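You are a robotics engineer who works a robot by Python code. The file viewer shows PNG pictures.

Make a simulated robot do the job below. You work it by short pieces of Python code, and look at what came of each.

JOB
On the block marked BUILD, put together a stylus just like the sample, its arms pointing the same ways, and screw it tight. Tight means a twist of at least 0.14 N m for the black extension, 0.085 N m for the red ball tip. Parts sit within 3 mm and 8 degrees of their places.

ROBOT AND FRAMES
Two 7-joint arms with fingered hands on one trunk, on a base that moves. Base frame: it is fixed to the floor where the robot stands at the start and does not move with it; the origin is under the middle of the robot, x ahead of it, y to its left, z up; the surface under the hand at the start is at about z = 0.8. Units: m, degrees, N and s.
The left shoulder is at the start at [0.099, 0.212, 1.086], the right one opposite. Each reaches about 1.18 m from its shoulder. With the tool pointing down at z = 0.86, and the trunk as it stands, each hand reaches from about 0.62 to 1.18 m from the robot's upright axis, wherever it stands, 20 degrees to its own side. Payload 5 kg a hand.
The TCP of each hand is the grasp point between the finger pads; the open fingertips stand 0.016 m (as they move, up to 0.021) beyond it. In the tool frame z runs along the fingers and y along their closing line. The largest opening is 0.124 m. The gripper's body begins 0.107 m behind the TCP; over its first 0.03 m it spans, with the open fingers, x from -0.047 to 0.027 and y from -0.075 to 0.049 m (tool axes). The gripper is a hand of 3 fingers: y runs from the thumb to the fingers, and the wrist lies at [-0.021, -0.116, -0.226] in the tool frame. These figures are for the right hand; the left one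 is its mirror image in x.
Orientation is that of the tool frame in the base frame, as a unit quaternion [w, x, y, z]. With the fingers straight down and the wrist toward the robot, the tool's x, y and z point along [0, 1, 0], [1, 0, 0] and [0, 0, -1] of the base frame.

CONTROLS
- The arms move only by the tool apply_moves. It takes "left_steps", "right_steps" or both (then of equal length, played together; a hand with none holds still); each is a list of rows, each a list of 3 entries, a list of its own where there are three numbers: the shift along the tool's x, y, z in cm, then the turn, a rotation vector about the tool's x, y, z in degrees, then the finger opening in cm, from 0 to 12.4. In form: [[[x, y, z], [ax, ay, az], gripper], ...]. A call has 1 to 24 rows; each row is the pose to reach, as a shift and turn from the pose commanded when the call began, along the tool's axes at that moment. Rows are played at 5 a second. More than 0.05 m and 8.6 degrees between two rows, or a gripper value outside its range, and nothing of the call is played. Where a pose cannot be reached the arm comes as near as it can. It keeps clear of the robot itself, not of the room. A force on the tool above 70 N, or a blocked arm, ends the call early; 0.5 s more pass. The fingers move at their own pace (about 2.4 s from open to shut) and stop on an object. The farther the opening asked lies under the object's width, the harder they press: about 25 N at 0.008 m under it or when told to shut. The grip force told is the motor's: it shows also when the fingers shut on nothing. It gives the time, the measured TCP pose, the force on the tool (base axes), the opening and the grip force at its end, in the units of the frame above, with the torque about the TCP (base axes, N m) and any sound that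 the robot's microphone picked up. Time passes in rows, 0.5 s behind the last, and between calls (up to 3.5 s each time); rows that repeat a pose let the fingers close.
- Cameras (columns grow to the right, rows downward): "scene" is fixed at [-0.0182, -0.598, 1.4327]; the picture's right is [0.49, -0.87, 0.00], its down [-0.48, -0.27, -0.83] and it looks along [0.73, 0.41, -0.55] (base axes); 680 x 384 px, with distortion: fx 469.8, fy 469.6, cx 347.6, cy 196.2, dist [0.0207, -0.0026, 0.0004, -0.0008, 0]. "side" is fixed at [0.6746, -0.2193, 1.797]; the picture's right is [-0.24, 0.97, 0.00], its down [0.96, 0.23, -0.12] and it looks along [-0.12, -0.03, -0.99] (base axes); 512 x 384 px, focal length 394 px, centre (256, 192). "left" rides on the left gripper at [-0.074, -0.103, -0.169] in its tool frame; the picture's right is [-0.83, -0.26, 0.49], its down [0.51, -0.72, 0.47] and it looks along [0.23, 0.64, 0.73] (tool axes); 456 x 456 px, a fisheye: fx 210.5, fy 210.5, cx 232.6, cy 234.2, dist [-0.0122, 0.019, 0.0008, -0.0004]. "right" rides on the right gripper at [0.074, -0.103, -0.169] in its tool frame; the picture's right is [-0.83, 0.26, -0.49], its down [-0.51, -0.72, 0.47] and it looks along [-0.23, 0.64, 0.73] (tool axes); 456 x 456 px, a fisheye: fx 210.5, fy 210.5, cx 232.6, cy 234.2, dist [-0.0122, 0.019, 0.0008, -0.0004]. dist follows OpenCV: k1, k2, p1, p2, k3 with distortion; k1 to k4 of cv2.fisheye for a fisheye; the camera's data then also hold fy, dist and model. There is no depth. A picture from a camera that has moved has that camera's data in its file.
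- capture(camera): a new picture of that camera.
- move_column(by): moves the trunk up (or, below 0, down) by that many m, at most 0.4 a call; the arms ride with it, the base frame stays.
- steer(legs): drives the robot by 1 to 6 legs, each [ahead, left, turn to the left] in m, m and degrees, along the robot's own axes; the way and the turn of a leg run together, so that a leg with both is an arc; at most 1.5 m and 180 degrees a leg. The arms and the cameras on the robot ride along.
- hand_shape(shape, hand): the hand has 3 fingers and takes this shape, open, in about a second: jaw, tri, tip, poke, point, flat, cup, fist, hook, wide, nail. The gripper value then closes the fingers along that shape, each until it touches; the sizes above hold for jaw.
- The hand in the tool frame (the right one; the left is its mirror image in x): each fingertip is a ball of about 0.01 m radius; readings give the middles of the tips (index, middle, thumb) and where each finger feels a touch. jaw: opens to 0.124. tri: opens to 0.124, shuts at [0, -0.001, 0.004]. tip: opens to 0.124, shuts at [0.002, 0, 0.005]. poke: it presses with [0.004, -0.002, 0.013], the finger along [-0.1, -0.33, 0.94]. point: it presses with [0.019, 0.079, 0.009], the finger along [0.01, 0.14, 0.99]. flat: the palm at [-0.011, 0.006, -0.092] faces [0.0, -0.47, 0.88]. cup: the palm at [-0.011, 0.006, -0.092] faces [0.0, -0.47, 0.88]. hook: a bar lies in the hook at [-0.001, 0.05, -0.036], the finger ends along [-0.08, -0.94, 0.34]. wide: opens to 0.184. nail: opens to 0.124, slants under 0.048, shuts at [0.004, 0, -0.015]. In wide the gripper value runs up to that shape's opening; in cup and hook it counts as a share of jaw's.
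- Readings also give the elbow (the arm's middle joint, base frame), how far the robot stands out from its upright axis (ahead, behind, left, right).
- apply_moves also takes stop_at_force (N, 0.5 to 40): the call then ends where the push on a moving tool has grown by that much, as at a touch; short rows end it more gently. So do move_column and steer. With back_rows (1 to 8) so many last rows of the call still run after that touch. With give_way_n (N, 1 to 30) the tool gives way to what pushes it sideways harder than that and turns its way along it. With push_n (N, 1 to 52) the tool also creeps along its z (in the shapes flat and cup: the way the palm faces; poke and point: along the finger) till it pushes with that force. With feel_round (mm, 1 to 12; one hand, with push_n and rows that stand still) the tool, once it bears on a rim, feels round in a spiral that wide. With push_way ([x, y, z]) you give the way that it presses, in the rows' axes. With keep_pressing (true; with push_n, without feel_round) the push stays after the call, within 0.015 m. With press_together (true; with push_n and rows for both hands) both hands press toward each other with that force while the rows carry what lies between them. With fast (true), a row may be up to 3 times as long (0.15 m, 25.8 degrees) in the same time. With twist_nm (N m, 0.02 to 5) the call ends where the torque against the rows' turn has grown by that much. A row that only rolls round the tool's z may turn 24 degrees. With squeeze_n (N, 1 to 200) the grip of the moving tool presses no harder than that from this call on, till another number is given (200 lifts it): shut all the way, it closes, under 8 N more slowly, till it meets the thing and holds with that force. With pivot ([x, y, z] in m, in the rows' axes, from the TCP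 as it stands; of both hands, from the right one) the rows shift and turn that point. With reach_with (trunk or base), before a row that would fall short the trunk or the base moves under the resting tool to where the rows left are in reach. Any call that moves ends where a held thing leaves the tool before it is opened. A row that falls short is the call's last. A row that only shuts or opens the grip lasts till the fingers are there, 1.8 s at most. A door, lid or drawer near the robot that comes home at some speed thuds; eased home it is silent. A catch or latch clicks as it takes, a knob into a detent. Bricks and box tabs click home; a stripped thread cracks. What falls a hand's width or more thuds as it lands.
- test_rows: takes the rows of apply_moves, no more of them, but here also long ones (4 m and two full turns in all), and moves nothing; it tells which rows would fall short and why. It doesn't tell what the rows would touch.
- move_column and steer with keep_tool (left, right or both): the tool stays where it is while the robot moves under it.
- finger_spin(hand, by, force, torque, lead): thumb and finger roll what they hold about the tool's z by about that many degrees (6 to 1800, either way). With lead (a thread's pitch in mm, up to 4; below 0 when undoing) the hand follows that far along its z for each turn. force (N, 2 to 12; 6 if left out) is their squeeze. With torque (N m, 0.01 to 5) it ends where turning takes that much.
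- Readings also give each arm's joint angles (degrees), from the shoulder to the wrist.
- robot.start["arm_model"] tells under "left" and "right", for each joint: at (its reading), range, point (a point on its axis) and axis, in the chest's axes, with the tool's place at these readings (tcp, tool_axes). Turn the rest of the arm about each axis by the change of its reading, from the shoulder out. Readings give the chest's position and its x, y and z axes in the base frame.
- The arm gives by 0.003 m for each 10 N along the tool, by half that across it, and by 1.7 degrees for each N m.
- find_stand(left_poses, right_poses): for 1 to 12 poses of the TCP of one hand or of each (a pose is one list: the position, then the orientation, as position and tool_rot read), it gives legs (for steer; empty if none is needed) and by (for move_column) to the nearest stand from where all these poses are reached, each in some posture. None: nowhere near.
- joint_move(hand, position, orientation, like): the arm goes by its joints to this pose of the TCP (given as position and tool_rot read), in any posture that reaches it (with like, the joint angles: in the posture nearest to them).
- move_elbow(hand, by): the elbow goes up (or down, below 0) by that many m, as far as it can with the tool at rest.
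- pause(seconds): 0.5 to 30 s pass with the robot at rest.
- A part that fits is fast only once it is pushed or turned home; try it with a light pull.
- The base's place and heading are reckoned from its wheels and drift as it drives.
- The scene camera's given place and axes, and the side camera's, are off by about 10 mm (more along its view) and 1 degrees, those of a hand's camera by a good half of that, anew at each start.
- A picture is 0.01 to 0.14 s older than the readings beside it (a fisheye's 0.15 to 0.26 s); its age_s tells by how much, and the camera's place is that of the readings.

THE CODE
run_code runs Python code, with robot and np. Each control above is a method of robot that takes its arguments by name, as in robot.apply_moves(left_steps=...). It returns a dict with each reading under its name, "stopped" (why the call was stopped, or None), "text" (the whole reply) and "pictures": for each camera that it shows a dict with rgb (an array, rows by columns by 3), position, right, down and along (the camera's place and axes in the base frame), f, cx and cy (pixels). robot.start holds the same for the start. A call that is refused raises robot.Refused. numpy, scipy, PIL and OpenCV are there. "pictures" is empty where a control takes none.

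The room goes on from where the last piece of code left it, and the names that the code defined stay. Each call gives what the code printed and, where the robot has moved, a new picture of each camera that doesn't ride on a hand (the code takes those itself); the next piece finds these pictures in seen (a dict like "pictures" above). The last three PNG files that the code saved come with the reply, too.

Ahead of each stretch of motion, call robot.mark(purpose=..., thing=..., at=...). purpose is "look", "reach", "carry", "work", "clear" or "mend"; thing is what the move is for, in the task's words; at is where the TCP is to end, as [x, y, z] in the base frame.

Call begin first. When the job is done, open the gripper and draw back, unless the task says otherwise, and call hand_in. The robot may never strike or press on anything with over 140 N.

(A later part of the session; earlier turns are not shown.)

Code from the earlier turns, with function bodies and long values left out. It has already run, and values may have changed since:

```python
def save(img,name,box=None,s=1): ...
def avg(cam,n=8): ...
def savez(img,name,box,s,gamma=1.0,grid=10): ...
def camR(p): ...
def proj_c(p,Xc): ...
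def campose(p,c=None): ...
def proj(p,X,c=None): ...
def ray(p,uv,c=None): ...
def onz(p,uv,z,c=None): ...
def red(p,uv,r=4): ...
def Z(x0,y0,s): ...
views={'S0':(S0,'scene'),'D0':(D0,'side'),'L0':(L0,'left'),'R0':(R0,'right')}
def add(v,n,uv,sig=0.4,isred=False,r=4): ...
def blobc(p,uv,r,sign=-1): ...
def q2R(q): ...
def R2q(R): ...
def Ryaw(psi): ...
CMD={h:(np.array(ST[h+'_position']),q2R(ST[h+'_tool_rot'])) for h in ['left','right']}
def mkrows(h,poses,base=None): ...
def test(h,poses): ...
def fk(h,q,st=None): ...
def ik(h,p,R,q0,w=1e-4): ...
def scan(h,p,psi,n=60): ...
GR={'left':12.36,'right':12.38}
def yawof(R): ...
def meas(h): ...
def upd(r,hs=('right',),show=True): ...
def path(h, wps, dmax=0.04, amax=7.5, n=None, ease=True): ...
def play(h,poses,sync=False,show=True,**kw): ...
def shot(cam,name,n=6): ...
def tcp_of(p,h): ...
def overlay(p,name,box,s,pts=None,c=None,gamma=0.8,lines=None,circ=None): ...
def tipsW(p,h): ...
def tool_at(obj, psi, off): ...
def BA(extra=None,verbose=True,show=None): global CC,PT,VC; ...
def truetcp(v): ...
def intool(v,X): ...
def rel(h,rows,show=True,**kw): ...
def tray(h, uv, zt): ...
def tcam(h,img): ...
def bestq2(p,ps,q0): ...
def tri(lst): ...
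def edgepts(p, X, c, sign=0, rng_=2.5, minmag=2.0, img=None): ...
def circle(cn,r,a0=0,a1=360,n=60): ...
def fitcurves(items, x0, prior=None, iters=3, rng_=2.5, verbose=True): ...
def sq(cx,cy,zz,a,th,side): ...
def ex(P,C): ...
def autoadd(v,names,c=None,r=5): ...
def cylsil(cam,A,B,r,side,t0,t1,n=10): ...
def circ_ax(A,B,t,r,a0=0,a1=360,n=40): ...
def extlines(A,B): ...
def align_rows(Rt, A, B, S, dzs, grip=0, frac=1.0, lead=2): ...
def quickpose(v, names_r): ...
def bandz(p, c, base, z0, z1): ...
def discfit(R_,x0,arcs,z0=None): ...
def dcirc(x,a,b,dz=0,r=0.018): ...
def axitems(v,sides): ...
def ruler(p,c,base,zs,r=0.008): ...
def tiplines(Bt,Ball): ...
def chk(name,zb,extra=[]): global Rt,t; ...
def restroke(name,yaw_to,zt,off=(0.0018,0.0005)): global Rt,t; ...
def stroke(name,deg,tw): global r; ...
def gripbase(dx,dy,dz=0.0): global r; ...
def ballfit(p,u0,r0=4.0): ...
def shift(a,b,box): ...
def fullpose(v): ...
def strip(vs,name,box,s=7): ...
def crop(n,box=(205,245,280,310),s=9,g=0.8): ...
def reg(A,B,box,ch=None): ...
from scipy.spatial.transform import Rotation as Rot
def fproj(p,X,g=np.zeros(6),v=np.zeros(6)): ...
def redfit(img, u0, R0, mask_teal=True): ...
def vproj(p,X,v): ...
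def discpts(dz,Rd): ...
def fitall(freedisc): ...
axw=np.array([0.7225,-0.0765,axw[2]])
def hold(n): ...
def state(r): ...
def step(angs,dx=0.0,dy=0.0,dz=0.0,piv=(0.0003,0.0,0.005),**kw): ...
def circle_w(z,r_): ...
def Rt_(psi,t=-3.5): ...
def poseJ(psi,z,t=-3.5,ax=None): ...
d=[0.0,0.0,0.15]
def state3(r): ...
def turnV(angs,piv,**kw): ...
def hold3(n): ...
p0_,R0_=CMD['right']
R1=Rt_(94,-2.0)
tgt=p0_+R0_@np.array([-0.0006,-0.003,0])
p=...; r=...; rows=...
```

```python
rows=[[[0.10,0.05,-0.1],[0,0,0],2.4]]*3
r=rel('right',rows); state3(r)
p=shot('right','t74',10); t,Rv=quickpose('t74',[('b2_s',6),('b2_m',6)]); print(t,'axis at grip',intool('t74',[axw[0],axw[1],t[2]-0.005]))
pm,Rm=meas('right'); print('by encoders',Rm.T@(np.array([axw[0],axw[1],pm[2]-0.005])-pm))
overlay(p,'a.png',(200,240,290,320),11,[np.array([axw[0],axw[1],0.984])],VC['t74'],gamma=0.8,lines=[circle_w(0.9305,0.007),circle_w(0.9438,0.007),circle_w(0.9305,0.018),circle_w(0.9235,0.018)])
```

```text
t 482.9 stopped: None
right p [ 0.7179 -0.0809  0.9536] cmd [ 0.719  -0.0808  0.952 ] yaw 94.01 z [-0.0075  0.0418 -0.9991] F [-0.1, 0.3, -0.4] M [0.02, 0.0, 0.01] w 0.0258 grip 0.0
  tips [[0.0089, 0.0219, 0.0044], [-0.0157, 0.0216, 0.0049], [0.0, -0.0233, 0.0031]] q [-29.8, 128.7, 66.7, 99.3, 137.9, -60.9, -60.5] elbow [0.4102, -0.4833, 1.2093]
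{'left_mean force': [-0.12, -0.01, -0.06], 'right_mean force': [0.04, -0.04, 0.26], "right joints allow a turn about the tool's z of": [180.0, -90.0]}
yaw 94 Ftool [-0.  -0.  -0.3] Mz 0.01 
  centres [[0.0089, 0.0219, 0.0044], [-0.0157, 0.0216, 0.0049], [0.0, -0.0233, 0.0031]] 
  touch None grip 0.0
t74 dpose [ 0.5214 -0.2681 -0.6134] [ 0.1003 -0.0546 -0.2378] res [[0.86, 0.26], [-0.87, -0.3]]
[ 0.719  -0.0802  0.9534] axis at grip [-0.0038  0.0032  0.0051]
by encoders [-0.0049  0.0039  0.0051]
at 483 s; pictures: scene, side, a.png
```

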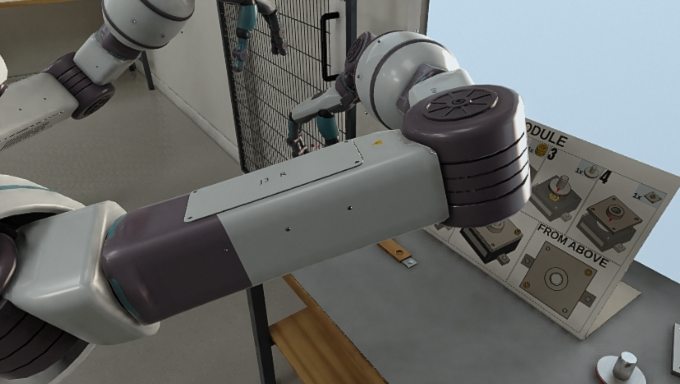

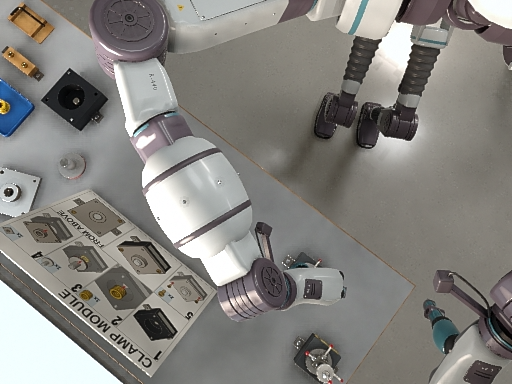

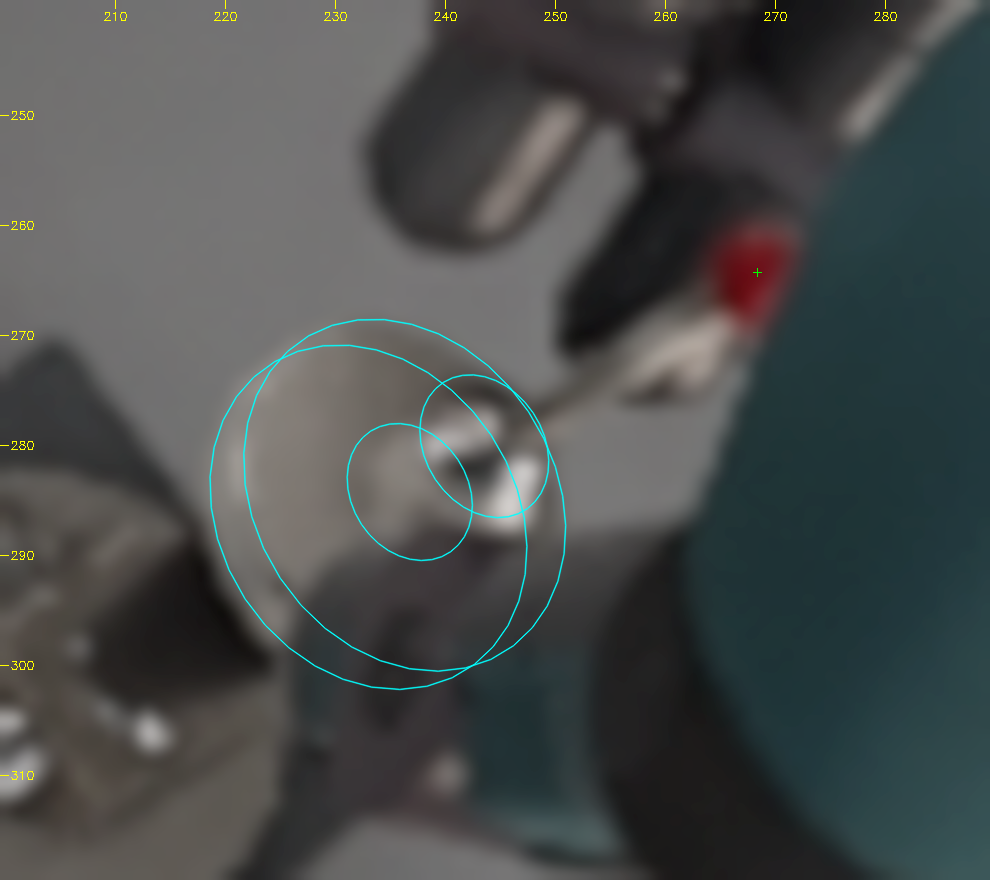

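```python
def poseT(psi,z,off,t):
    R=Rt_(psi,t); p=np.array([axw[0],axw[1],0])-R@np.array(off); return np.array([p[0],p[1],z]),R
pc,Rc=CMD['right']
pe,Re=poseT(112,0.957,(0.006,0.0,0.005),-2.5)
P_=[]
for i,e in enumerate([0.15,0.45,0.8,1.0]):
    P_.append((pc*(1-e)+pe*e,Rt_(94+18*e,-2-0.5*e),3.5+1.1*i))
t_=test('right',P_)
assert 'every row is in reach' in t_['text']
r=play('right',P_)
r=robot.hand_shape(shape='tip',hand='right'); upd(r); GR['right']=12.4
robot.mark(purpose='reach',thing='red ball tip',at=[float(axw[0]),float(axw[1]),0.9485])
pc,Rc=CMD['right']; pe,Re=poseT(138,0.9490,(0.0003,0.0003,0.005),-3.0)
P_=[]; N=10
for i in range(1,N+1):
    s=i/N; e=s*s*(3-2*s)
    P_.append((pc*(1-e)+pe*e,Rt_(112+26*e,-2.5-0.5*e),float(max(2.0,12.4-1.15*i))))
P_+=[(P_[-1][0],P_[-1][1],2.0)]*2
t_=test('right',P_)
assert 'every row is in reach' in t_['text']
r=play('right',P_); state3(r)
p=shot('right','t75',10); t,Rv=quickpose('t75',[('b2_s',6),('b2_m',6)]); print(t,'axis at grip',intool('t75',[axw[0],axw[1],t[2]-0.005]))
pm,Rm=meas('right'); print('by encoders',Rm.T@(np.array([axw[0],axw[1],pm[2]-0.005])-pm))
overlay(p,'a.png',(205,245,280,310),13,[np.array([axw[0],axw[1],0.984])],VC['t75'],gamma=0.8,lines=[circle_w(0.9305,0.007),circle_w(0.9438,0.007),circle_w(0.9305,0.018),circle_w(0.9235,0.018)])
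```

```text
every row is in reach
right fingertips at the last pose, as now bent (base frame): [[0.711, -0.057, 0.954], [0.734, -0.048, 0.954], [0.736, -0.095, 0.954]]
t 484.2 stopped: None
right p [ 0.7263 -0.074   0.9578] cmd [ 0.7281 -0.0745  0.957 ] yaw 111.91 z [-0.0134  0.0483 -0.9987] F [0.7, 0.4, -1.0] M [0.0, 0.01, 0.0] w 0.0541 grip 0.1
  tips [[0.009, 0.0388, 0.0047], [-0.016, 0.0399, 0.0045], [-0.0012, -0.0404, 0.0041]] q [-33.6, 133.7, 70.7, 91.5, 142.6, -73.5, -77.1] elbow [0.4441, -0.4534, 1.2028]
{"right joints allow a turn about the tool's z of": [190.0, -60.0]}
t 485.2 stopped: None
right p [ 0.7265 -0.0739  0.9578] cmd [ 0.7281 -0.0745  0.957 ] yaw 111.80 z [-0.013   0.0464 -0.9988] F [-0.2, 0.2, 0.2] M [0.01, 0.0, 0.05] w 0.1101 grip 0.0
  tips [[0.0011, 0.0707, 0.0037], [-0.0129, -0.0043, -0.0525], [0.0004, -0.0723, 0.0026]] q [-33.6, 133.7, 70.6, 91.5, 142.6, -73.4, -77.0] elbow [0.4441, -0.4534, 1.2028]
every row is in reach
right fingertips at the last pose, as now bent (base frame): [[0.67, -0.03, 0.951], [0.737, -0.072, 1.002], [0.776, -0.124, 0.944]]
t 488.2 stopped: None
right p [ 0.7235 -0.0777  0.9511] cmd [ 0.7231 -0.0767  0.949 ] yaw 137.95 z [-0.036   0.0366 -0.9987] F [1.4, -1.3, 2.1] M [0.0, 0.01, -0.01] w 0.0217 grip 14.3
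  tips [[0.0029, 0.0132, 0.003], [-0.0134, -0.0033, -0.0615], [0.0007, -0.0149, 0.0021]] q [-36.9, 139.5, 73.5, 84.9, 143.0, -90.7, -97.2] elbow [0.4799, -0.4187, 1.1899]
{'left_mean force': [0.06, -0.16, 0.09], 'right_mean force': [0.17, -0.58, 0.76], 'right_touch': [[0.001, 0.0073, 0.006], None, [0.0, -0.0074, 0.005]], "right joints allow a turn about the tool's z of": [220.0, -40.0]}
yaw 138 Ftool [ 0.3 -0.5 -0.8] Mz -0.01 
  centres [[0.0029, 0.0132, 0.003], [-0.0134, -0.0033, -0.0615], [0.0007, -0.0149, 0.0021]] 
  touch [[0.001, 0.0073, 0.006], None, [0.0, -0.0074, 0.005]] grip 14.3
t75 dpose [-0.4454  0.6081 -0.5012] [ 0.0206 -0.2794 -0.2314] res [[0.27, 0.99], [-0.41, -0.94]]
[ 0.7234 -0.077   0.9502] axis at grip [0.0002 0.0008 0.005 ]
by encoders [-0.0002  0.0013  0.0051]
at 488 s; pictures: scene, side, a.png
```

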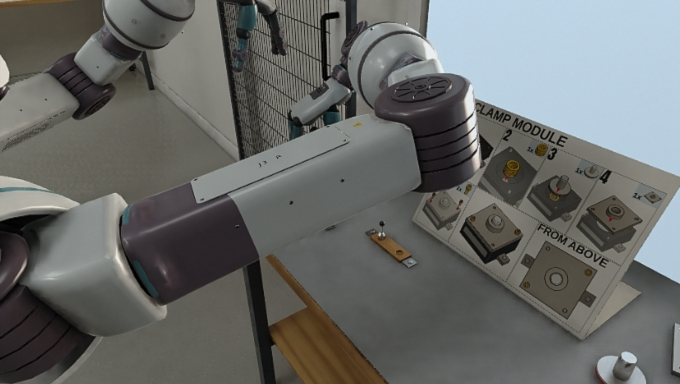

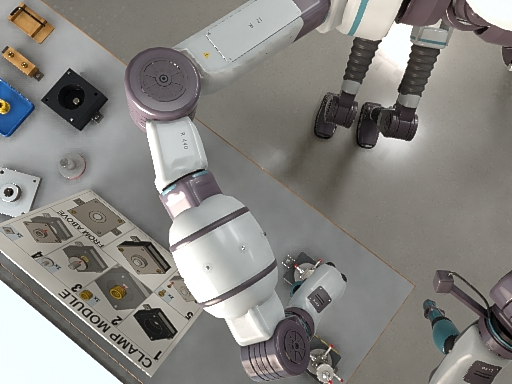

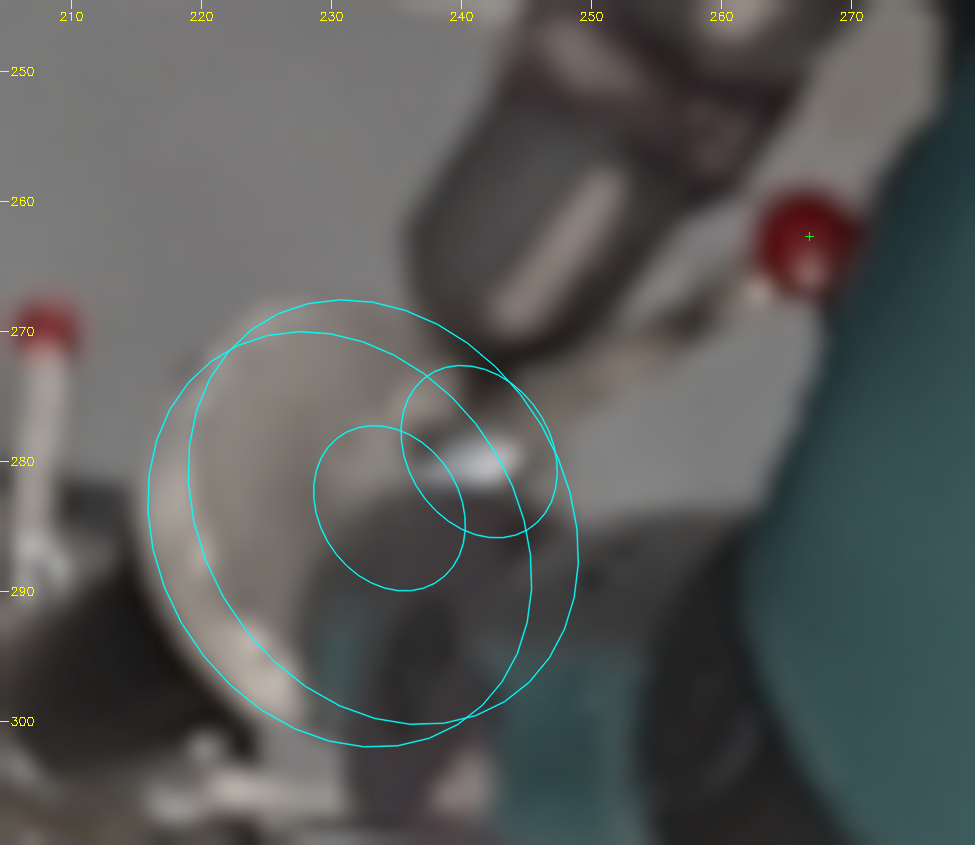

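```python
rows=[[[0,0.04,-0.2],[0,0,0],2.7]]*3+[[[0,0.04,-0.2],[0,0,0],1.65]]*3
r=rel('right',rows); state3(r)
if r['right_finger_force']<1 and np.linalg.norm(r['right_mean force'])<2:
    dn=CMD['right'][1].T@np.array([0,0,-1.])
    rows=[[[float(v) for v in dn*0.07*i],[0,0,0],1.65] for i in range(1,11)]
    r=rel('right',rows,stop_at_force=1.5); state3(r); print(r['stopped'])
    p=shot('right','t76',10); t,Rv=quickpose('t76',[('b2_s',6),('b2_m',6)]); print(t,'axis at grip',intool('t76',[axw[0],axw[1],t[2]-0.005]))
    pm,Rm=meas('right'); print('by encoders',Rm.T@(np.array([axw[0],axw[1],pm[2]-0.005])-pm))
    overlay(p,'a.png',(205,245,280,310),13,[np.array([axw[0],axw[1],0.984])],VC['t76'],gamma=0.8,lines=[circle_w(0.9305,0.007),circle_w(0.9438,0.007),circle_w(0.9305,0.018),circle_w(0.9235,0.018)])
```

```text
t 490.3 stopped: stopped in row 6 (right hand): the held thing left the tool; the commanded pose is now the measured one
right p [ 0.7222 -0.0763  0.9537] cmd [ 0.7222 -0.0763  0.9537] yaw 138.06 z [-0.036   0.0365 -0.9987] F [-0.3, -1.4, 1.1] M [0.01, -0.05, 0.03] w 0.0167 grip 5.3
  tips [[0.0022, 0.0138, 0.0038], [-0.0131, -0.004, -0.0632], [0.0004, -0.0154, 0.0035]] q [-36.8, 139.7, 73.6, 84.7, 143.1, -90.8, -97.1] elbow [0.481, -0.4125, 1.1923]
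{'left_mean force': [0.09, -0.12, -0.19], 'right_mean force': [0.81, -0.46, 0.42], 'right_touch': [[0.0022, 0.0069, 0.0083], None, [0.0007, -0.0071, 0.0073]], "right joints allow a turn about the tool's z of": [220.0, -40.0], 'stopped in row 6 (right hand)': 'the held thing left the tool; the commanded pose is now the measured one'}
yaw 138 Ftool [-0.2 -0.9 -0.5] Mz 0.03 
  centres [[0.0022, 0.0138, 0.0038], [-0.0131, -0.004, -0.0632], [0.0004, -0.0154, 0.0035]] 
  touch [[0.0022, 0.0069, 0.0083], None, [0.0007, -0.0071, 0.0073]] grip 5.3
at 490 s; pictures: scene, side
```

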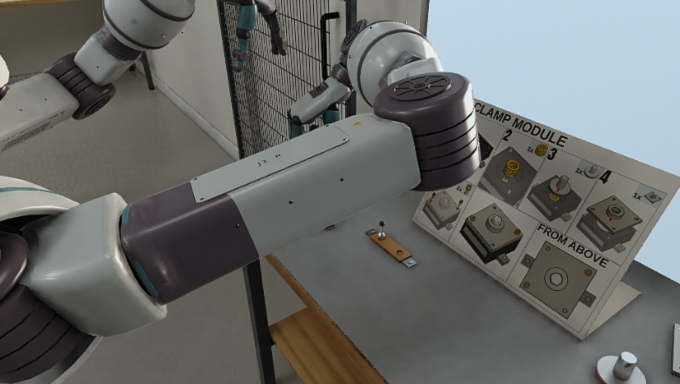

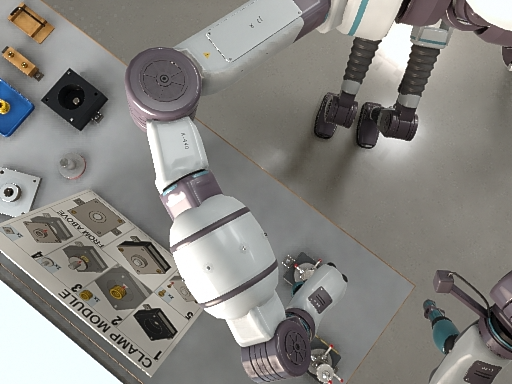

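```python
CMD['right']=meas('right'); pc,Rc=CMD['right']
pe,Re=poseT(138,0.9505,(0.0006,0.0003,0.005),-3.0)
P_=[(pc,Rc,2.5),(pc,Rc,2.5),(0.5*(pc+pe),Re,2.5),(pe,Re,2.5),(pe,Re,2.5)]
r=play('right',P_); state3(r)
p=shot('right','t76',10); t,Rv=quickpose('t76',[('b2_s',6),('b2_m',6)]); print(t,'axis at grip',intool('t76',[axw[0],axw[1],t[2]-0.005]))
pm,Rm=meas('right'); print('by encoders',Rm.T@(np.array([axw[0],axw[1],pm[2]-0.005])-pm))
overlay(p,'a.png',(205,245,280,310),13,[np.array([axw[0],axw[1],0.984])],VC['t76'],gamma=0.8,lines=[circle_w(0.9305,0.007),circle_w(0.9438,0.007),circle_w(0.9305,0.018),circle_w(0.9235,0.018)])
```

```text
t 492.2 stopped: None
right p [ 0.7236 -0.0767  0.9494] cmd [ 0.7233 -0.0764  0.9505] yaw 138.06 z [-0.036   0.0365 -0.9987] F [-0.1, 0.2, 0.6] M [0.02, -0.01, 0.01] w 0.0241 grip 0.0
  tips [[0.002, 0.0222, 0.0052], [-0.012, -0.006, -0.0571], [-0.0008, -0.0237, 0.0035]] q [-37.0, 139.7, 73.5, 84.7, 143.0, -90.6, -97.3] elbow [0.48, -0.4128, 1.1898]
{"right joints allow a turn about the tool's z of": [220.0, -40.0]}
yaw 138 Ftool [-0.1  0.2 -0.6] Mz 0.01 
  centres [[0.002, 0.0222, 0.0052], [-0.012, -0.006, -0.0571], [-0.0008, -0.0237, 0.0035]] 
  touch None grip 0.0
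t76 dpose [ 0.655   0.4553 -0.1329] [ 0.0585 -0.0245 -0.3135] res [[0.41, 0.71], [-0.4, -0.78]]
[ 0.7236 -0.0763  0.9499] axis at grip [0.001  0.0005 0.005 ]
by encoders [0.0006 0.0007 0.005 ]
at 492 s; pictures: scene, side, a.png
```

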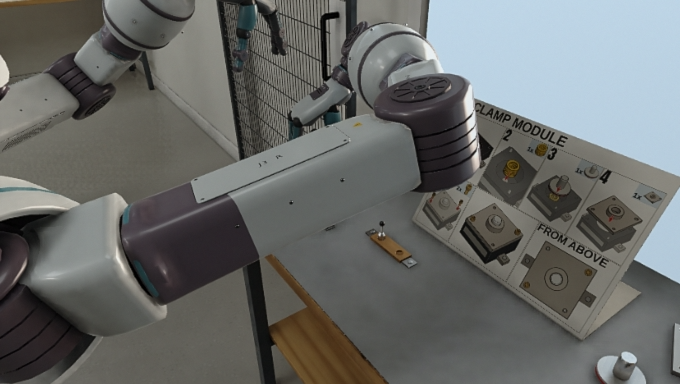

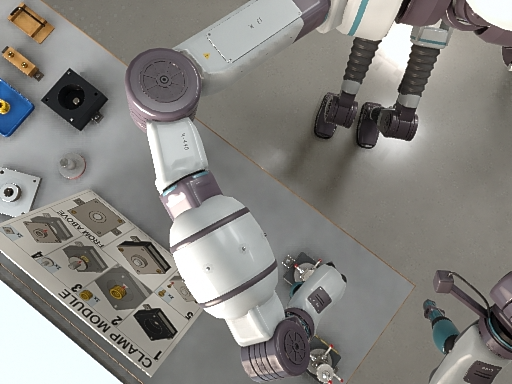

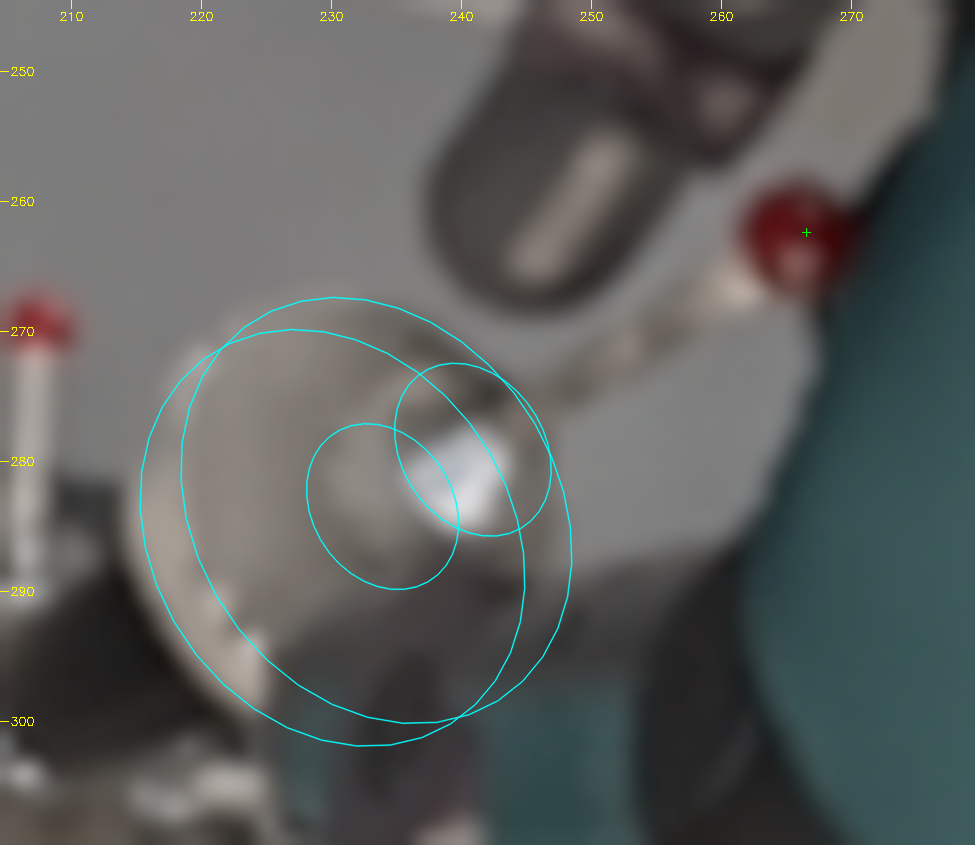

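```python
robot.mark(purpose='work',thing='red ball tip',at=[0.7233,-0.0764,0.9485])
d=[0.02,0.02,0.12]
rows=[[d,[0,0,0],2.5]]+[[d,[0,0,0],0]]*4
r=rel('right',rows,squeeze_n=20); state3(r)
r=hold3(3)
```

```text
t 494.3 stopped: None
right p [ 0.7249 -0.0756  0.9481] cmd [ 0.723  -0.0764  0.9493] yaw 138.05 z [-0.0362  0.032  -0.9988] F [0.5, 0.1, 0.6] M [-0.04, -0.07, -0.03] w 0.009 grip 20.1
  tips [[0.0036, 0.0129, 0.005], [-0.012, -0.0038, -0.0673], [-0.0002, -0.0135, 0.0028]] q [-37.1, 139.8, 73.4, 84.7, 142.9, -90.5, -97.3] elbow [0.4844, -0.4132, 1.1896]
{'left_mean force': [-0.1, 0.15, 0.02], 'right_mean force': [1.3, -0.17, 0.03], 'right_touch': [[0.0031, 0.0071, 0.0046], None, [0.0011, -0.0101, 0.0062]], "right joints allow a turn about the tool's z of": [220.0, -40.0]}
yaw 138 Ftool [-0.7 -1.1 -0.1] Mz -0.03 
  centres [[0.0036, 0.0129, 0.005], [-0.012, -0.0038, -0.0673], [-0.0002, -0.0135, 0.0028]] 
  touch [[0.0031, 0.0071, 0.0046], None, [0.0011, -0.0101, 0.0062]] grip 20.1
Mz [-0.02, -0.05, -0.04] mean M [-0.06  -0.017 -0.037]
yaw 138 Ftool [-1.1 -1.3  0. ] Mz -0.04 
  centres [[0.0036, 0.0129, 0.005], [-0.0123, -0.0027, -0.0701], [-0.0002, -0.0135, 0.0028]] 
  touch [[0.0029, 0.0075, 0.0046], None, [0.0008, -0.0099, 0.0053]] grip 20.2
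at 496 s; pictures: scene, side
```

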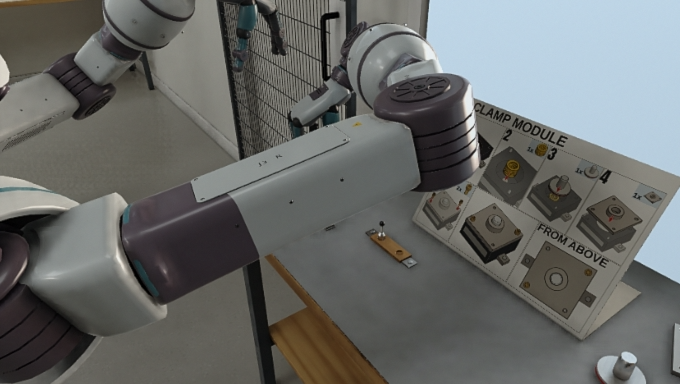

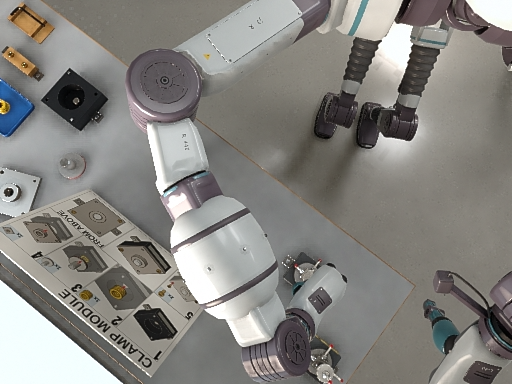

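```python
angs=[7,16,27,38,44,47,48]
piv=np.array([0.0018,0.0,0.004]); p0_,R0_=CMD['right']
rows=[[[0.05*min(1,a/27),0,-0.08*min(1,a/16)],[0,0,float(a)],0] for a in angs]
r=rel('right',rows,pivot=[float(v) for v in piv],twist_nm=0.135,show=False)
R1_=R0_@Rot.from_rotvec([0,0,np.radians(48)]).as_matrix()
CMD['right']=(p0_+R0_@(piv+np.array([0.0005,0,-0.0008]))-R1_@piv,R1_)
if r['stopped']: CMD['right']=meas('right')
print('stopped',r['stopped'],r['right_position']); state3(r)
print(r['text'].split('chest axes')[1].split('\n',1)[1:])
if np.linalg.norm(r['right_ft_force'])<9 and r['right_fingertips'][2][1]<-0.009: r=hold3(6)
```

```text
stopped stopped in row 6 (right hand): the torque grew by the amount asked; the commanded pose is now the measured one [0.7265, -0.0774, 0.9482]
yaw 95 Ftool [-6.6  1.  -0.5] Mz 0.16 
  centres [[0.0021, 0.0123, 0.0062], [-0.012, -0.0024, -0.0701], [-0.0049, -0.014, 0.0033]] 
  touch [[0.0029, 0.0058, 0.0047], None, [-0.0013, -0.0162, 0.014]] grip 19.9
['stopped in row 6 (right hand): the torque grew by the amount asked; the commanded pose is now the measured one']
Mz [0.16, 0.11, 0.12, 0.15, 0.13, 0.13] mean M [-0.143 -0.205  0.133]
yaw 95 Ftool [-14.3   0.   -0. ] Mz 0.13 
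  centres [[0.0029, 0.0126, 0.0044], [-0.012, -0.0024, -0.0701], [-0.0019, -0.0124, 0.0031]] 
  touch [[0.0061, 0.0068, 0.0037], None, [0.0022, -0.0167, 0.0149]] grip 20.7
at 501 s; pictures: scene, side
```

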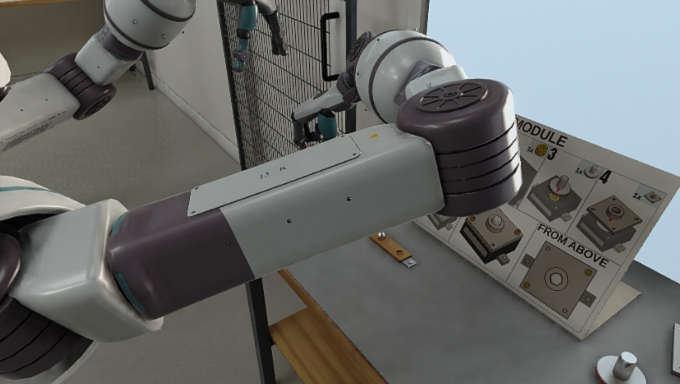

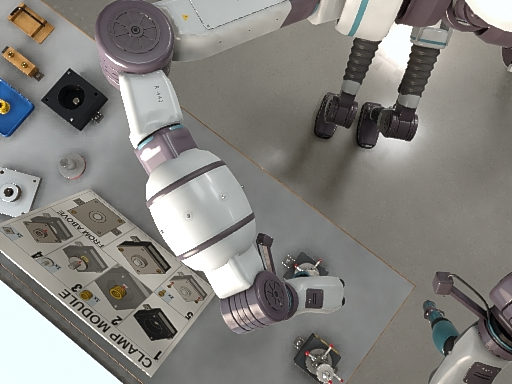

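```python
robot.mark(purpose='mend',thing='red ball tip',at=[float(axw[0]),float(axw[1]),0.949])
pc,Rc=CMD['right']; y0=yawof(Rc); print(pc,y0)
pe,Re=poseT(138,0.9484,(0.0002,0.0003,0.005),-0.3)
P_=[(pc,Rc,2.6),(pc+[0,0,0.001],Rc,2.6)]
N=8
from scipy.spatial.transform import Slerp
sl=Slerp([0,1],Rot.from_matrix([Rc,Re]))
for i in range(1,N+1):
    s=i/N; e=0.5*(s+s*s*(3-2*s))
    q=pc*(1-e)+pe*e; q[2]+=0.002*np.sin(np.pi*s)
    P_.append((q,sl(e).as_matrix(),2.6))
P_.append(P_[-1])
t_=test('right',P_)
assert 'every row is in reach' in t_['text']
r=play('right',P_); state3(r)
def look(n):
    p=shot('right',n,10); t,Rv=quickpose(n,[('b2_s',6),('b2_m',6)]); print(t,'axis at grip',intool(n,[axw[0],axw[1],t[2]-0.005]))
    pm,Rm=meas('right'); print('by encoders',pm,Rm.T@(np.array([axw[0],axw[1],pm[2]-0.005])-pm))
    overlay(p,'a.png',(205,245,280,310),13,[np.array([axw[0],axw[1],0.984])],VC[n],gamma=0.8,lines=[circle_w(0.9305,0.007),circle_w(0.9438,0.007),circle_w(0.9305,0.018),circle_w(0.9235,0.018)])
look('t77')
```

```text
[ 0.7265 -0.0774  0.9482] 94.79228709857139
every row is in reach
right fingertips at the last pose, as now bent (base frame): [[0.711, -0.07, 0.944], [0.732, -0.068, 1.019], [0.733, -0.083, 0.945]]
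t 504.6 stopped: None
right p [ 0.7227 -0.0749  0.9483] cmd [ 0.7229 -0.0766  0.9484] yaw 137.65 z [-0.0111  0.0104 -0.9999] F [-0.6, 0.2, -1.0] M [0.01, 0.0, -0.01] w 0.0252 grip 0.1
  tips [[0.0021, 0.0226, 0.0058], [-0.0132, -0.0041, -0.0578], [-0.0005, -0.0251, 0.0036]] q [-35.8, 139.7, 72.3, 86.2, 141.8, -89.2, -96.5] elbow [0.4777, -0.4182, 1.2004]
{"right joints allow a turn about the tool's z of": [220.0, -40.0]}
yaw 138 Ftool [0.3 0.6 1. ] Mz -0.01 
  centres [[0.0021, 0.0226, 0.0058], [-0.0132, -0.0041, -0.0578], [-0.0005, -0.0251, 0.0036]] 
  touch None grip 0.1
t77 dpose [-0.4061  0.8122 -0.2749] [-0.0452 -0.234  -0.2011] res [[0.29, 0.4], [-0.42, -0.34]]
[ 0.7224 -0.0756  0.948 ] axis at grip [ 0.0006 -0.0007  0.005 ]
by encoders [ 0.7227 -0.0749  0.9483] [ 0.0013 -0.001   0.005 ]
at 505 s; pictures: scene, side, a.png
```

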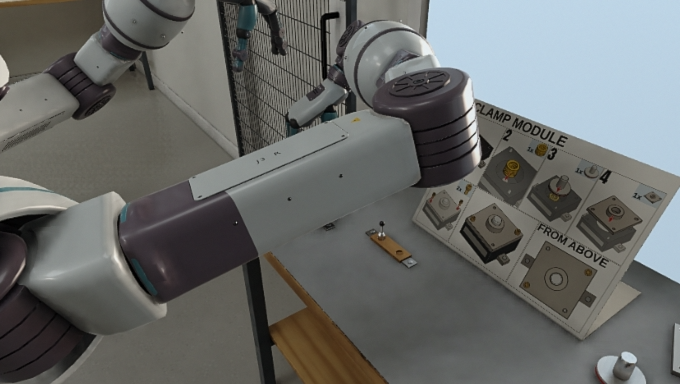

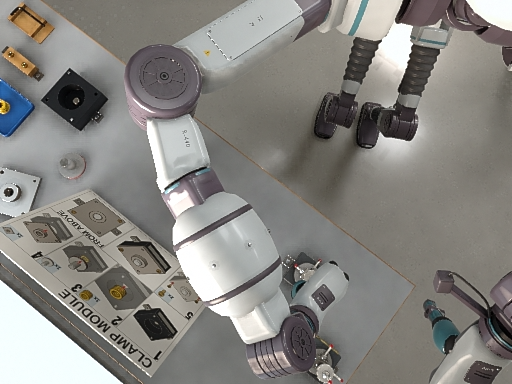

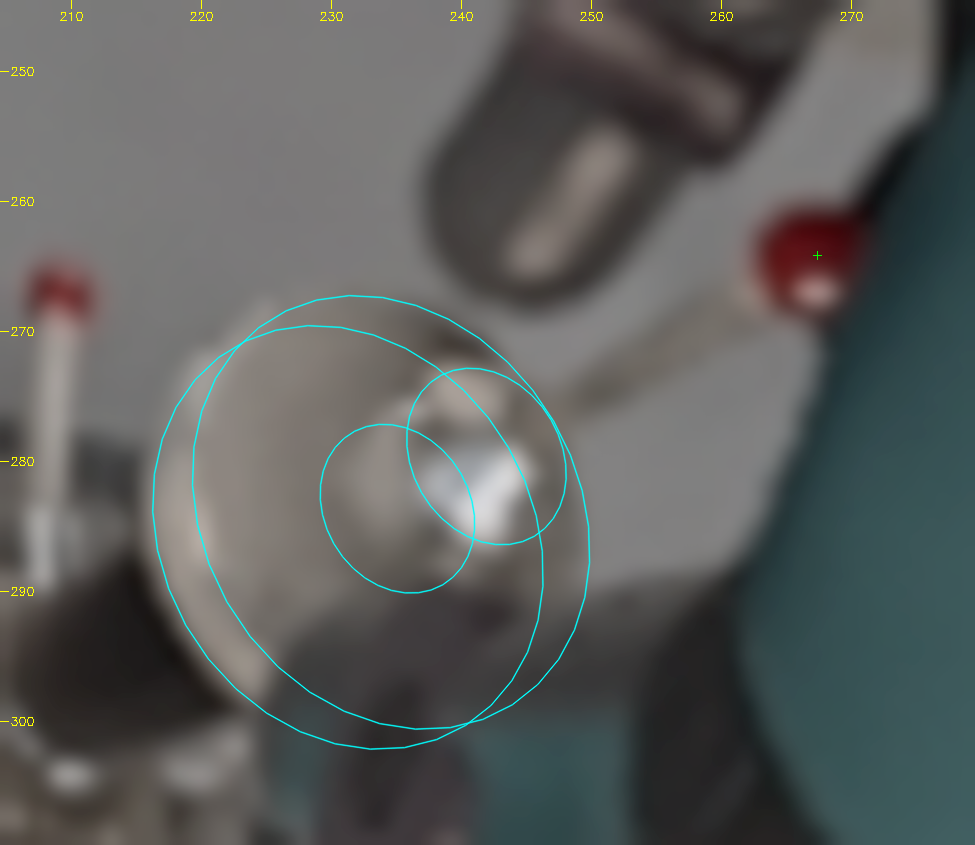

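```python
robot.mark(purpose='work',thing='red ball tip',at=[0.7229,-0.0766,0.949])
d=[0.04,-0.06,-0.07]
rows=[[d,[0,0,0],2.6]]*2+[[d,[0,0,0],0]]*4
r=rel('right',rows,squeeze_n=19); state3(r)
r=hold3(2)
```

```text
t 507.3 stopped: None
right p [ 0.724  -0.0811  0.9471] cmd [ 0.7231 -0.0773  0.9491] yaw 137.54 z [-0.0067 -0.0095 -0.9999] F [8.1, -9.1, 0.0] M [0.02, -0.02, -0.05] w 0.0015 grip 19.0
  tips [[0.008, -0.011, -0.002], [-0.0122, -0.0025, -0.0701], [-0.0048, -0.0107, 0.0024]] q [-35.5, 139.8, 71.9, 86.0, 141.2, -89.5, -96.1] elbow [0.4768, -0.4145, 1.2011]
{'left_mean force': [0.05, 0.04, -0.01], 'right_mean force': [1.2, -3.4, 0.2], 'right_touch': [[0.0008, 0.0041, -0.0179], None, [-0.0005, -0.0059, 0.0]], "right joints allow a turn about the tool's z of": [220.0, -40.0]}
yaw 138 Ftool [ 1.7 -3.2 -0.2] Mz -0.05 
  centres [[0.008, -0.011, -0.002], [-0.0122, -0.0025, -0.0701], [-0.0048, -0.0107, 0.0024]] 
  touch [[0.0008, 0.0041, -0.0179], None, [-0.0005, -0.0059, 0.0]] grip 19.0
Mz [-0.04, -0.01] mean M [ 0.085 -0.195 -0.025]
yaw 138 Ftool [  6.5 -10.2  -0.1] Mz -0.01 
  centres [[0.0067, -0.0103, -0.0006], [-0.0124, -0.0025, -0.0708], [-0.005, -0.0104, 0.0023]] 
  touch [[0.0011, 0.0042, -0.0305], [-0.0051, 0.0041, -0.0401], [-0.0022, -0.0058, 0.0004]] grip 18.8
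at 508 s; pictures: scene, side
```

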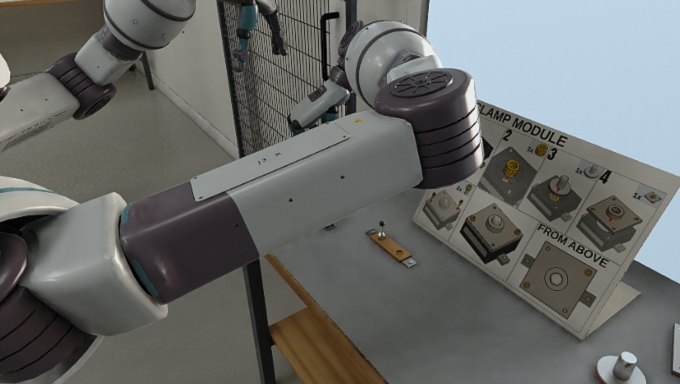

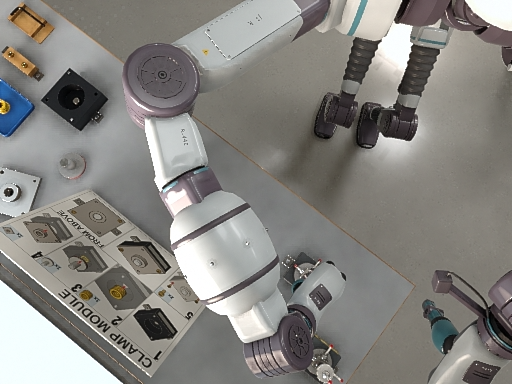

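```python
robot.mark(purpose='mend',thing='red ball tip',at=[0.7235,-0.079,0.955])
pc,Rc=CMD['right']; pm=meas('right')[0]
give=0.5*(pc+pm); give[2]=0.9505
P_=[(give,Rc,3.2),(give,Rc,3.2),(give+[0,0.001,0.003],Rc,3.4),(give+[0,0.002,0.005],Rc,3.4)]
r=play('right',P_); state3(r)
look('t78')
savez(views['t78'][0]['rgb'],'b.png',(150,200,310,360),6,0.8)
```

```text
t 510.5 stopped: None
right p [ 0.7207 -0.0802  0.9555] cmd [ 0.723  -0.077   0.9555] yaw 137.80 z [-0.0071  0.0012 -1.    ] F [-0.7, 0.3, -1.0] M [-0.01, -0.02, -0.03] w 0.0332 grip 0.0
  tips [[0.0006, 0.0275, 0.0048], [-0.0134, -0.0042, -0.0567], [0.0001, -0.0264, 0.0035]] q [-35.0, 139.5, 72.2, 86.2, 141.8, -89.8, -96.2] elbow [0.4762, -0.4157, 1.2038]
{'right_touch': [None, [-0.0064, 0.0021, -0.0307], None], "right joints allow a turn about the tool's z of": [220.0, -40.0]}
yaw 138 Ftool [0.2 0.7 1. ] Mz -0.03 
  centres [[0.0006, 0.0275, 0.0048], [-0.0134, -0.0042, -0.0567], [0.0001, -0.0264, 0.0035]] 
  touch [None, [-0.0064, 0.0021, -0.0307], None] grip 0.0
t78 dpose [ 0.973   0.8842 -0.0467] [-0.0312  0.0273 -0.3871] res [[0.58, 0.62], [-0.49, -0.52]]
[ 0.7219 -0.0789  0.9565] axis at grip [-0.0022  0.0011  0.005 ]
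by encoders [ 0.7207 -0.0802  0.9555] [-0.004   0.0011  0.005 ]
at 510 s; pictures: scene, side, a.png, b.png
```

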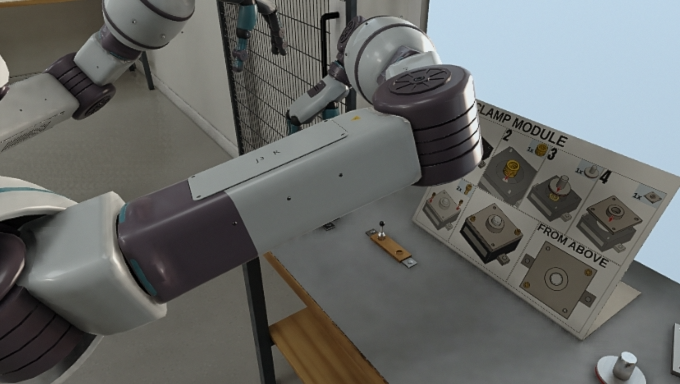

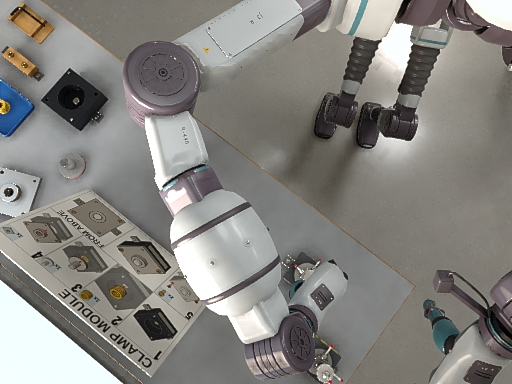

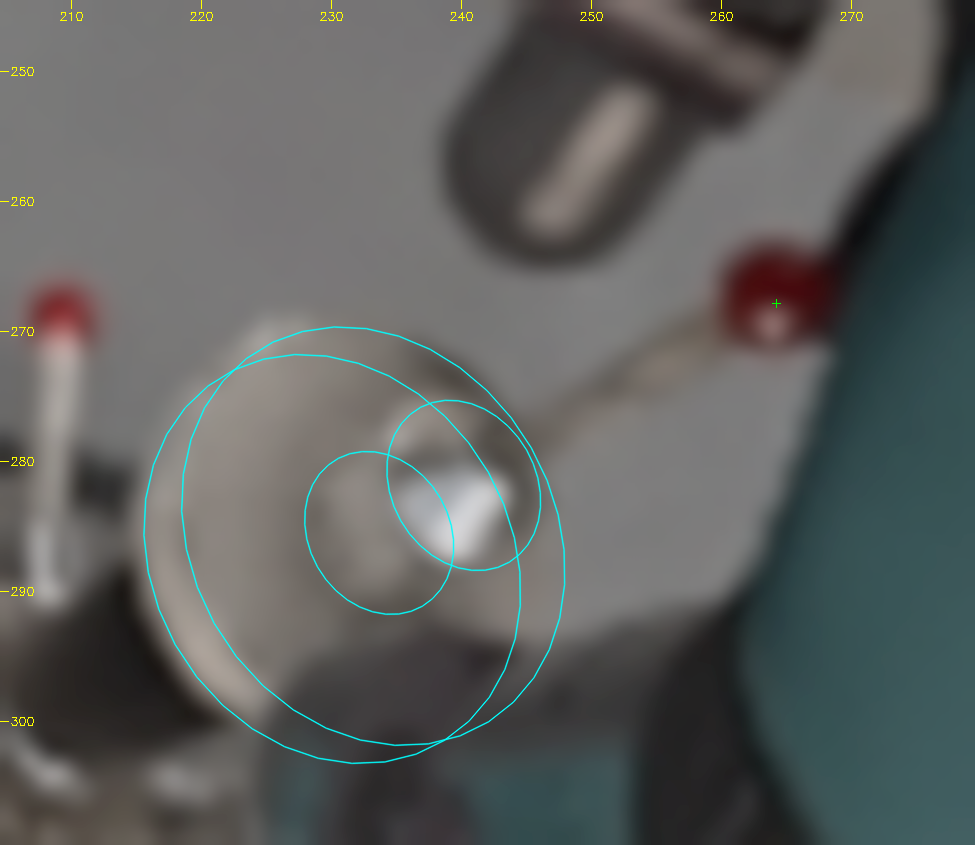

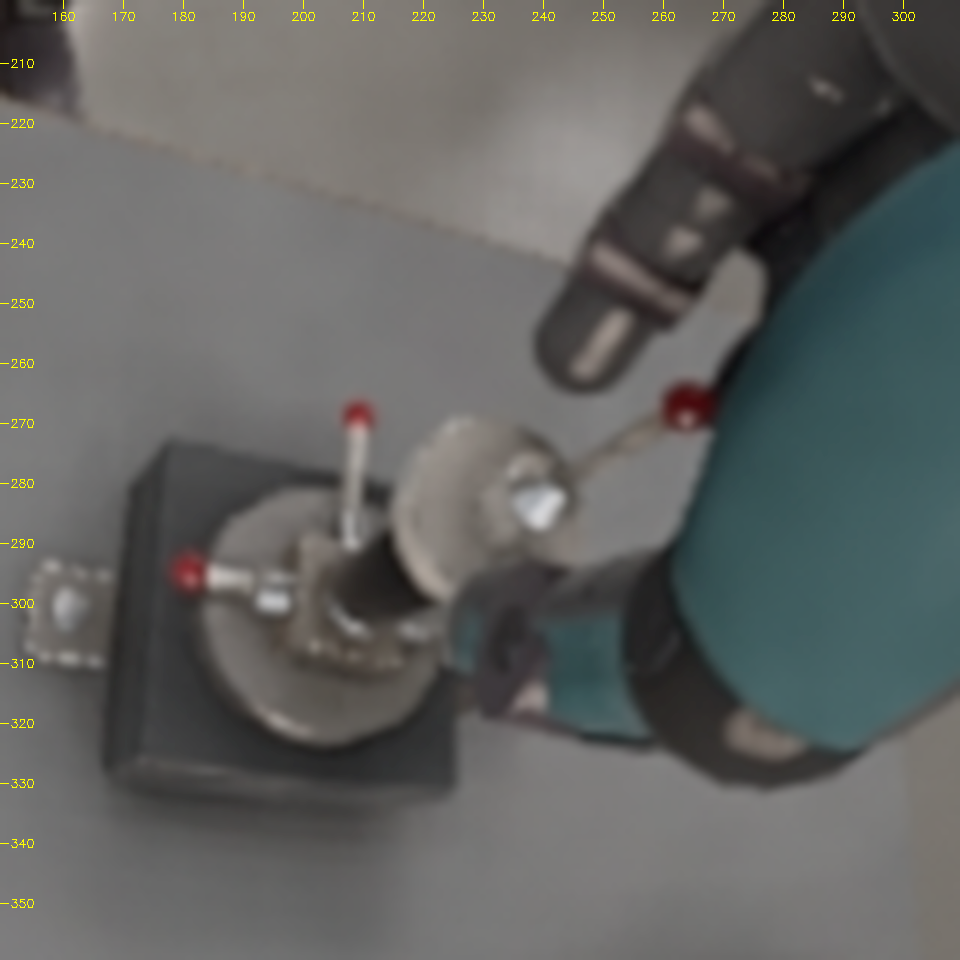

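```python
def Rh(phi,xup,pitch=0.0):
    z=np.array([np.cos(np.radians(phi)),np.sin(np.radians(phi)),0]); x=np.array([0,0,1.0 if xup else -1.0])
    z2=z*np.cos(np.radians(pitch))-np.array([0,0,1.])*np.sin(np.radians(pitch))
    y=np.cross(z,x); x2=np.cross(y,z2)
    return np.c_[x2,y,z2]
def q_(R):
    q=Rot.from_matrix(R).as_quat(); return [float(q[3]),float(q[0]),float(q[1]),float(q[2])]
def pose_list(phi,xup):
    R=Rh(phi,xup); p=np.array([axw[0],axw[1],0.943])+R[:,2]*0.004
    return [float(v) for v in p]+q_(R)
for h,phis in (('left',range(-140,21,20)),('right',range(-20,141,20))):
    for xup in (True,False):
        out=[]
        for phi in phis:
            try:
                r=robot.find_stand(**{h+'_poses':[pose_list(phi+15,xup),pose_list(phi-15,xup)]})
                out.append((phi,r.get('legs'),r.get('by')))
            except robot.Refused as e: out.append((phi,'ref',str(e)[:40]))
        print(h,'x up' if xup else 'x down'); [print('   ',o) for o in out]
print(r['text'])
print(robot.start['arm_model']['left'])
print(CC.keys(), CC.get('left'))
```

```text
left x up
    (-140, [[0.225, 0.0, 0.0]], -0.2)
    (-120, [[0.15, 0.0, 0.0]], -0.1)
    (-100, [[0.15, 0.0, 0.0]], 0.0)
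    (-80, [], -0.1)
    (-60, [], 0.0)
    (-40, [], 0.0)
    (-20, [], 0.0)
    (0, [], 0.0)
    (20, [], 0.0)
left x down
    (-140, [[0.075, 0.0, 0.0]], 0.0)
    (-120, [], 0.0)
    (-100, [], 0.0)
    (-80, [], 0.0)
    (-60, [], 0.0)
    (-40, [], 0.0)
    (-20, [], 0.0)
    (0, [], 0.0)
    (20, [[0.0, -0.15, 0.0]], 0.0)
right x up
    (-20, [], 0.0)
    (0, [], 0.0)
    (20, [], 0.0)
    (40, [], 0.0)
    (60, [], 0.0)
    (80, [], 0.0)
    (100, [], 0.0)
    (120, [], 0.0)
    (140, [[0.075, 0.0, 0.0]], 0.0)
right x down
    (-20, [], 0.0)
    (0, [], 0.0)
    (20, [], 0.0)
    (40, [], 0.0)
    (60, [], 0.0)
    (80, [], -0.1)
    (100, [[0.075, 0.0, 0.0]], -0.1)
    (120, [[0.15, -0.15, 0.0]], 0.0)
    (140, [[0.3, 0.0, 0.0]], 0.0)
legs: [[0.3, 0.0, 0.0]]
by: 0.0
{'at': [120.99, 20.83, -48.01, 100.22, 51.73, -115.17, 55.6], 'range': [[-66.0, 170.0], [-23.0, 147.0], [-147.0, 147.0], [2.0, 144.0], [-164.0, 164.0], [-115.0, 115.0], [-172.0, 172.0]], 'point': [[0.02, 0.1279, 0.0], [0.02, 0.2117, 0.0], [0.135, 0.2628, 0.0691], [0.3991, 0.3569, 0.2557], [0.3901, 0.2595, 0.3639], [0.3126, 0.0353, 0.5479], [0.3652, 0.0353, 0.532]], 'axis': [[0.0, -1.0, 0.0], [-0.5149, 0.0, 0.8573], [-0.8012, -0.3556, -0.4812], [0.5866, -0.6253, -0.5146], [0.2582, 0.7467, -0.613], [-0.2393, -0.5653, -0.7894], [-0.9569, -0.0003, 0.2903]], 'slides': [False, False, False, False, False, False, False], 'tcp': [0.5391, 0.014, 0.434], 'tool_axes': [[-0.0004, 1.0, -0.0003], [0.8077, 0.0005, 0.5895], [0.5895, 0.0, -0.8077]]}
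dict_keys(['scene', 'side', 'left', 'right']) [ 0.0068 -0.0009 -0.0003  0.0014  0.0039 -0.0033]
at 510 s; pictures: scene, side
```

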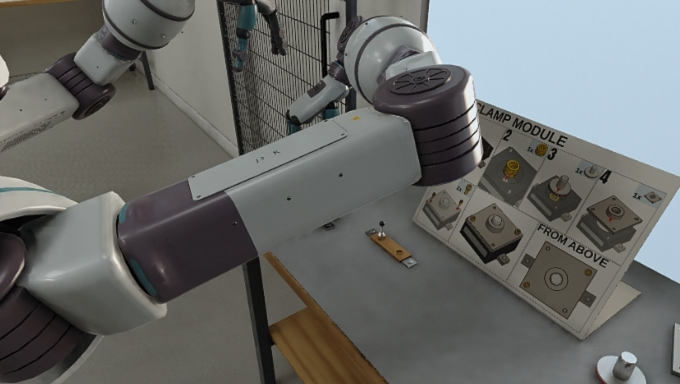

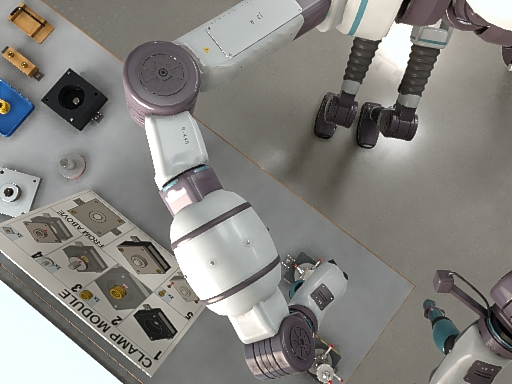

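```python
robot.mark(purpose='clear',thing='red ball tip',at=[0.60,-0.37,1.06])
pc,Rc=CMD['right']; y0=yawof(Rc)
side=-Rc[:,0]*0.005
first=[(pc+side*0.8+[0,0,0.003],Rc,4.2),(pc+side+[0,0,0.018],Rc,5.2),(pc+side+[0,0,0.045],Ryaw(y0-2),6.2)]
sv=CMD['right']; CMD['right']=(first[-1][0],first[-1][1]); GR['right']=6.2
rest=path('right',[([0.722,-0.085,1.035],y0-12,7.5),([0.68,-0.2,1.06],85,9),([0.60,-0.37,1.06],20,9)],dmax=0.036,amax=7.8)
CMD['right']=sv; P_=first+rest; print(len(P_))
t_=test('right',P_)
if len(P_)<=24 and 'every row is in reach' in t_['text']:
    r=play('right',P_)
    S79=shot('scene','S79',16); D79=shot('side','D79',12); L79=shot('left','L79',8)
    savez(S79['rgb'],'a.png',(280,115,400,215),9,0.8)
    savez(D79['rgb'],'b.png',(250,220,400,384),6,0.8)
```

```text
19
every row is in reach
right fingertips at the last pose, as now bent (base frame): [[0.624, -0.358, 1.056], [0.6, -0.382, 1.118], [0.573, -0.378, 1.058]]
t 514.7 stopped: None
right p [ 0.599  -0.3712  1.0605] cmd [ 0.6  -0.37  1.06] yaw 19.70 z [-0.0039 -0.0021 -1.    ] F [-0.1, 0.6, 0.3] M [-0.05, -0.03, 0.01] w 0.0903 grip 0.0
  tips [[-0.0004, 0.0541, 0.0055], [-0.0127, -0.0038, -0.0562], [0.0003, -0.0543, 0.0037]] q [2.3, 89.4, 60.9, 119.1, 96.3, -77.6, 11.0] elbow [0.137, -0.6082, 1.1018]
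{"right joints allow a turn about the tool's z of": [170.0, -180.0]}
at 515 s; pictures: scene, side, a.png, b.png
```

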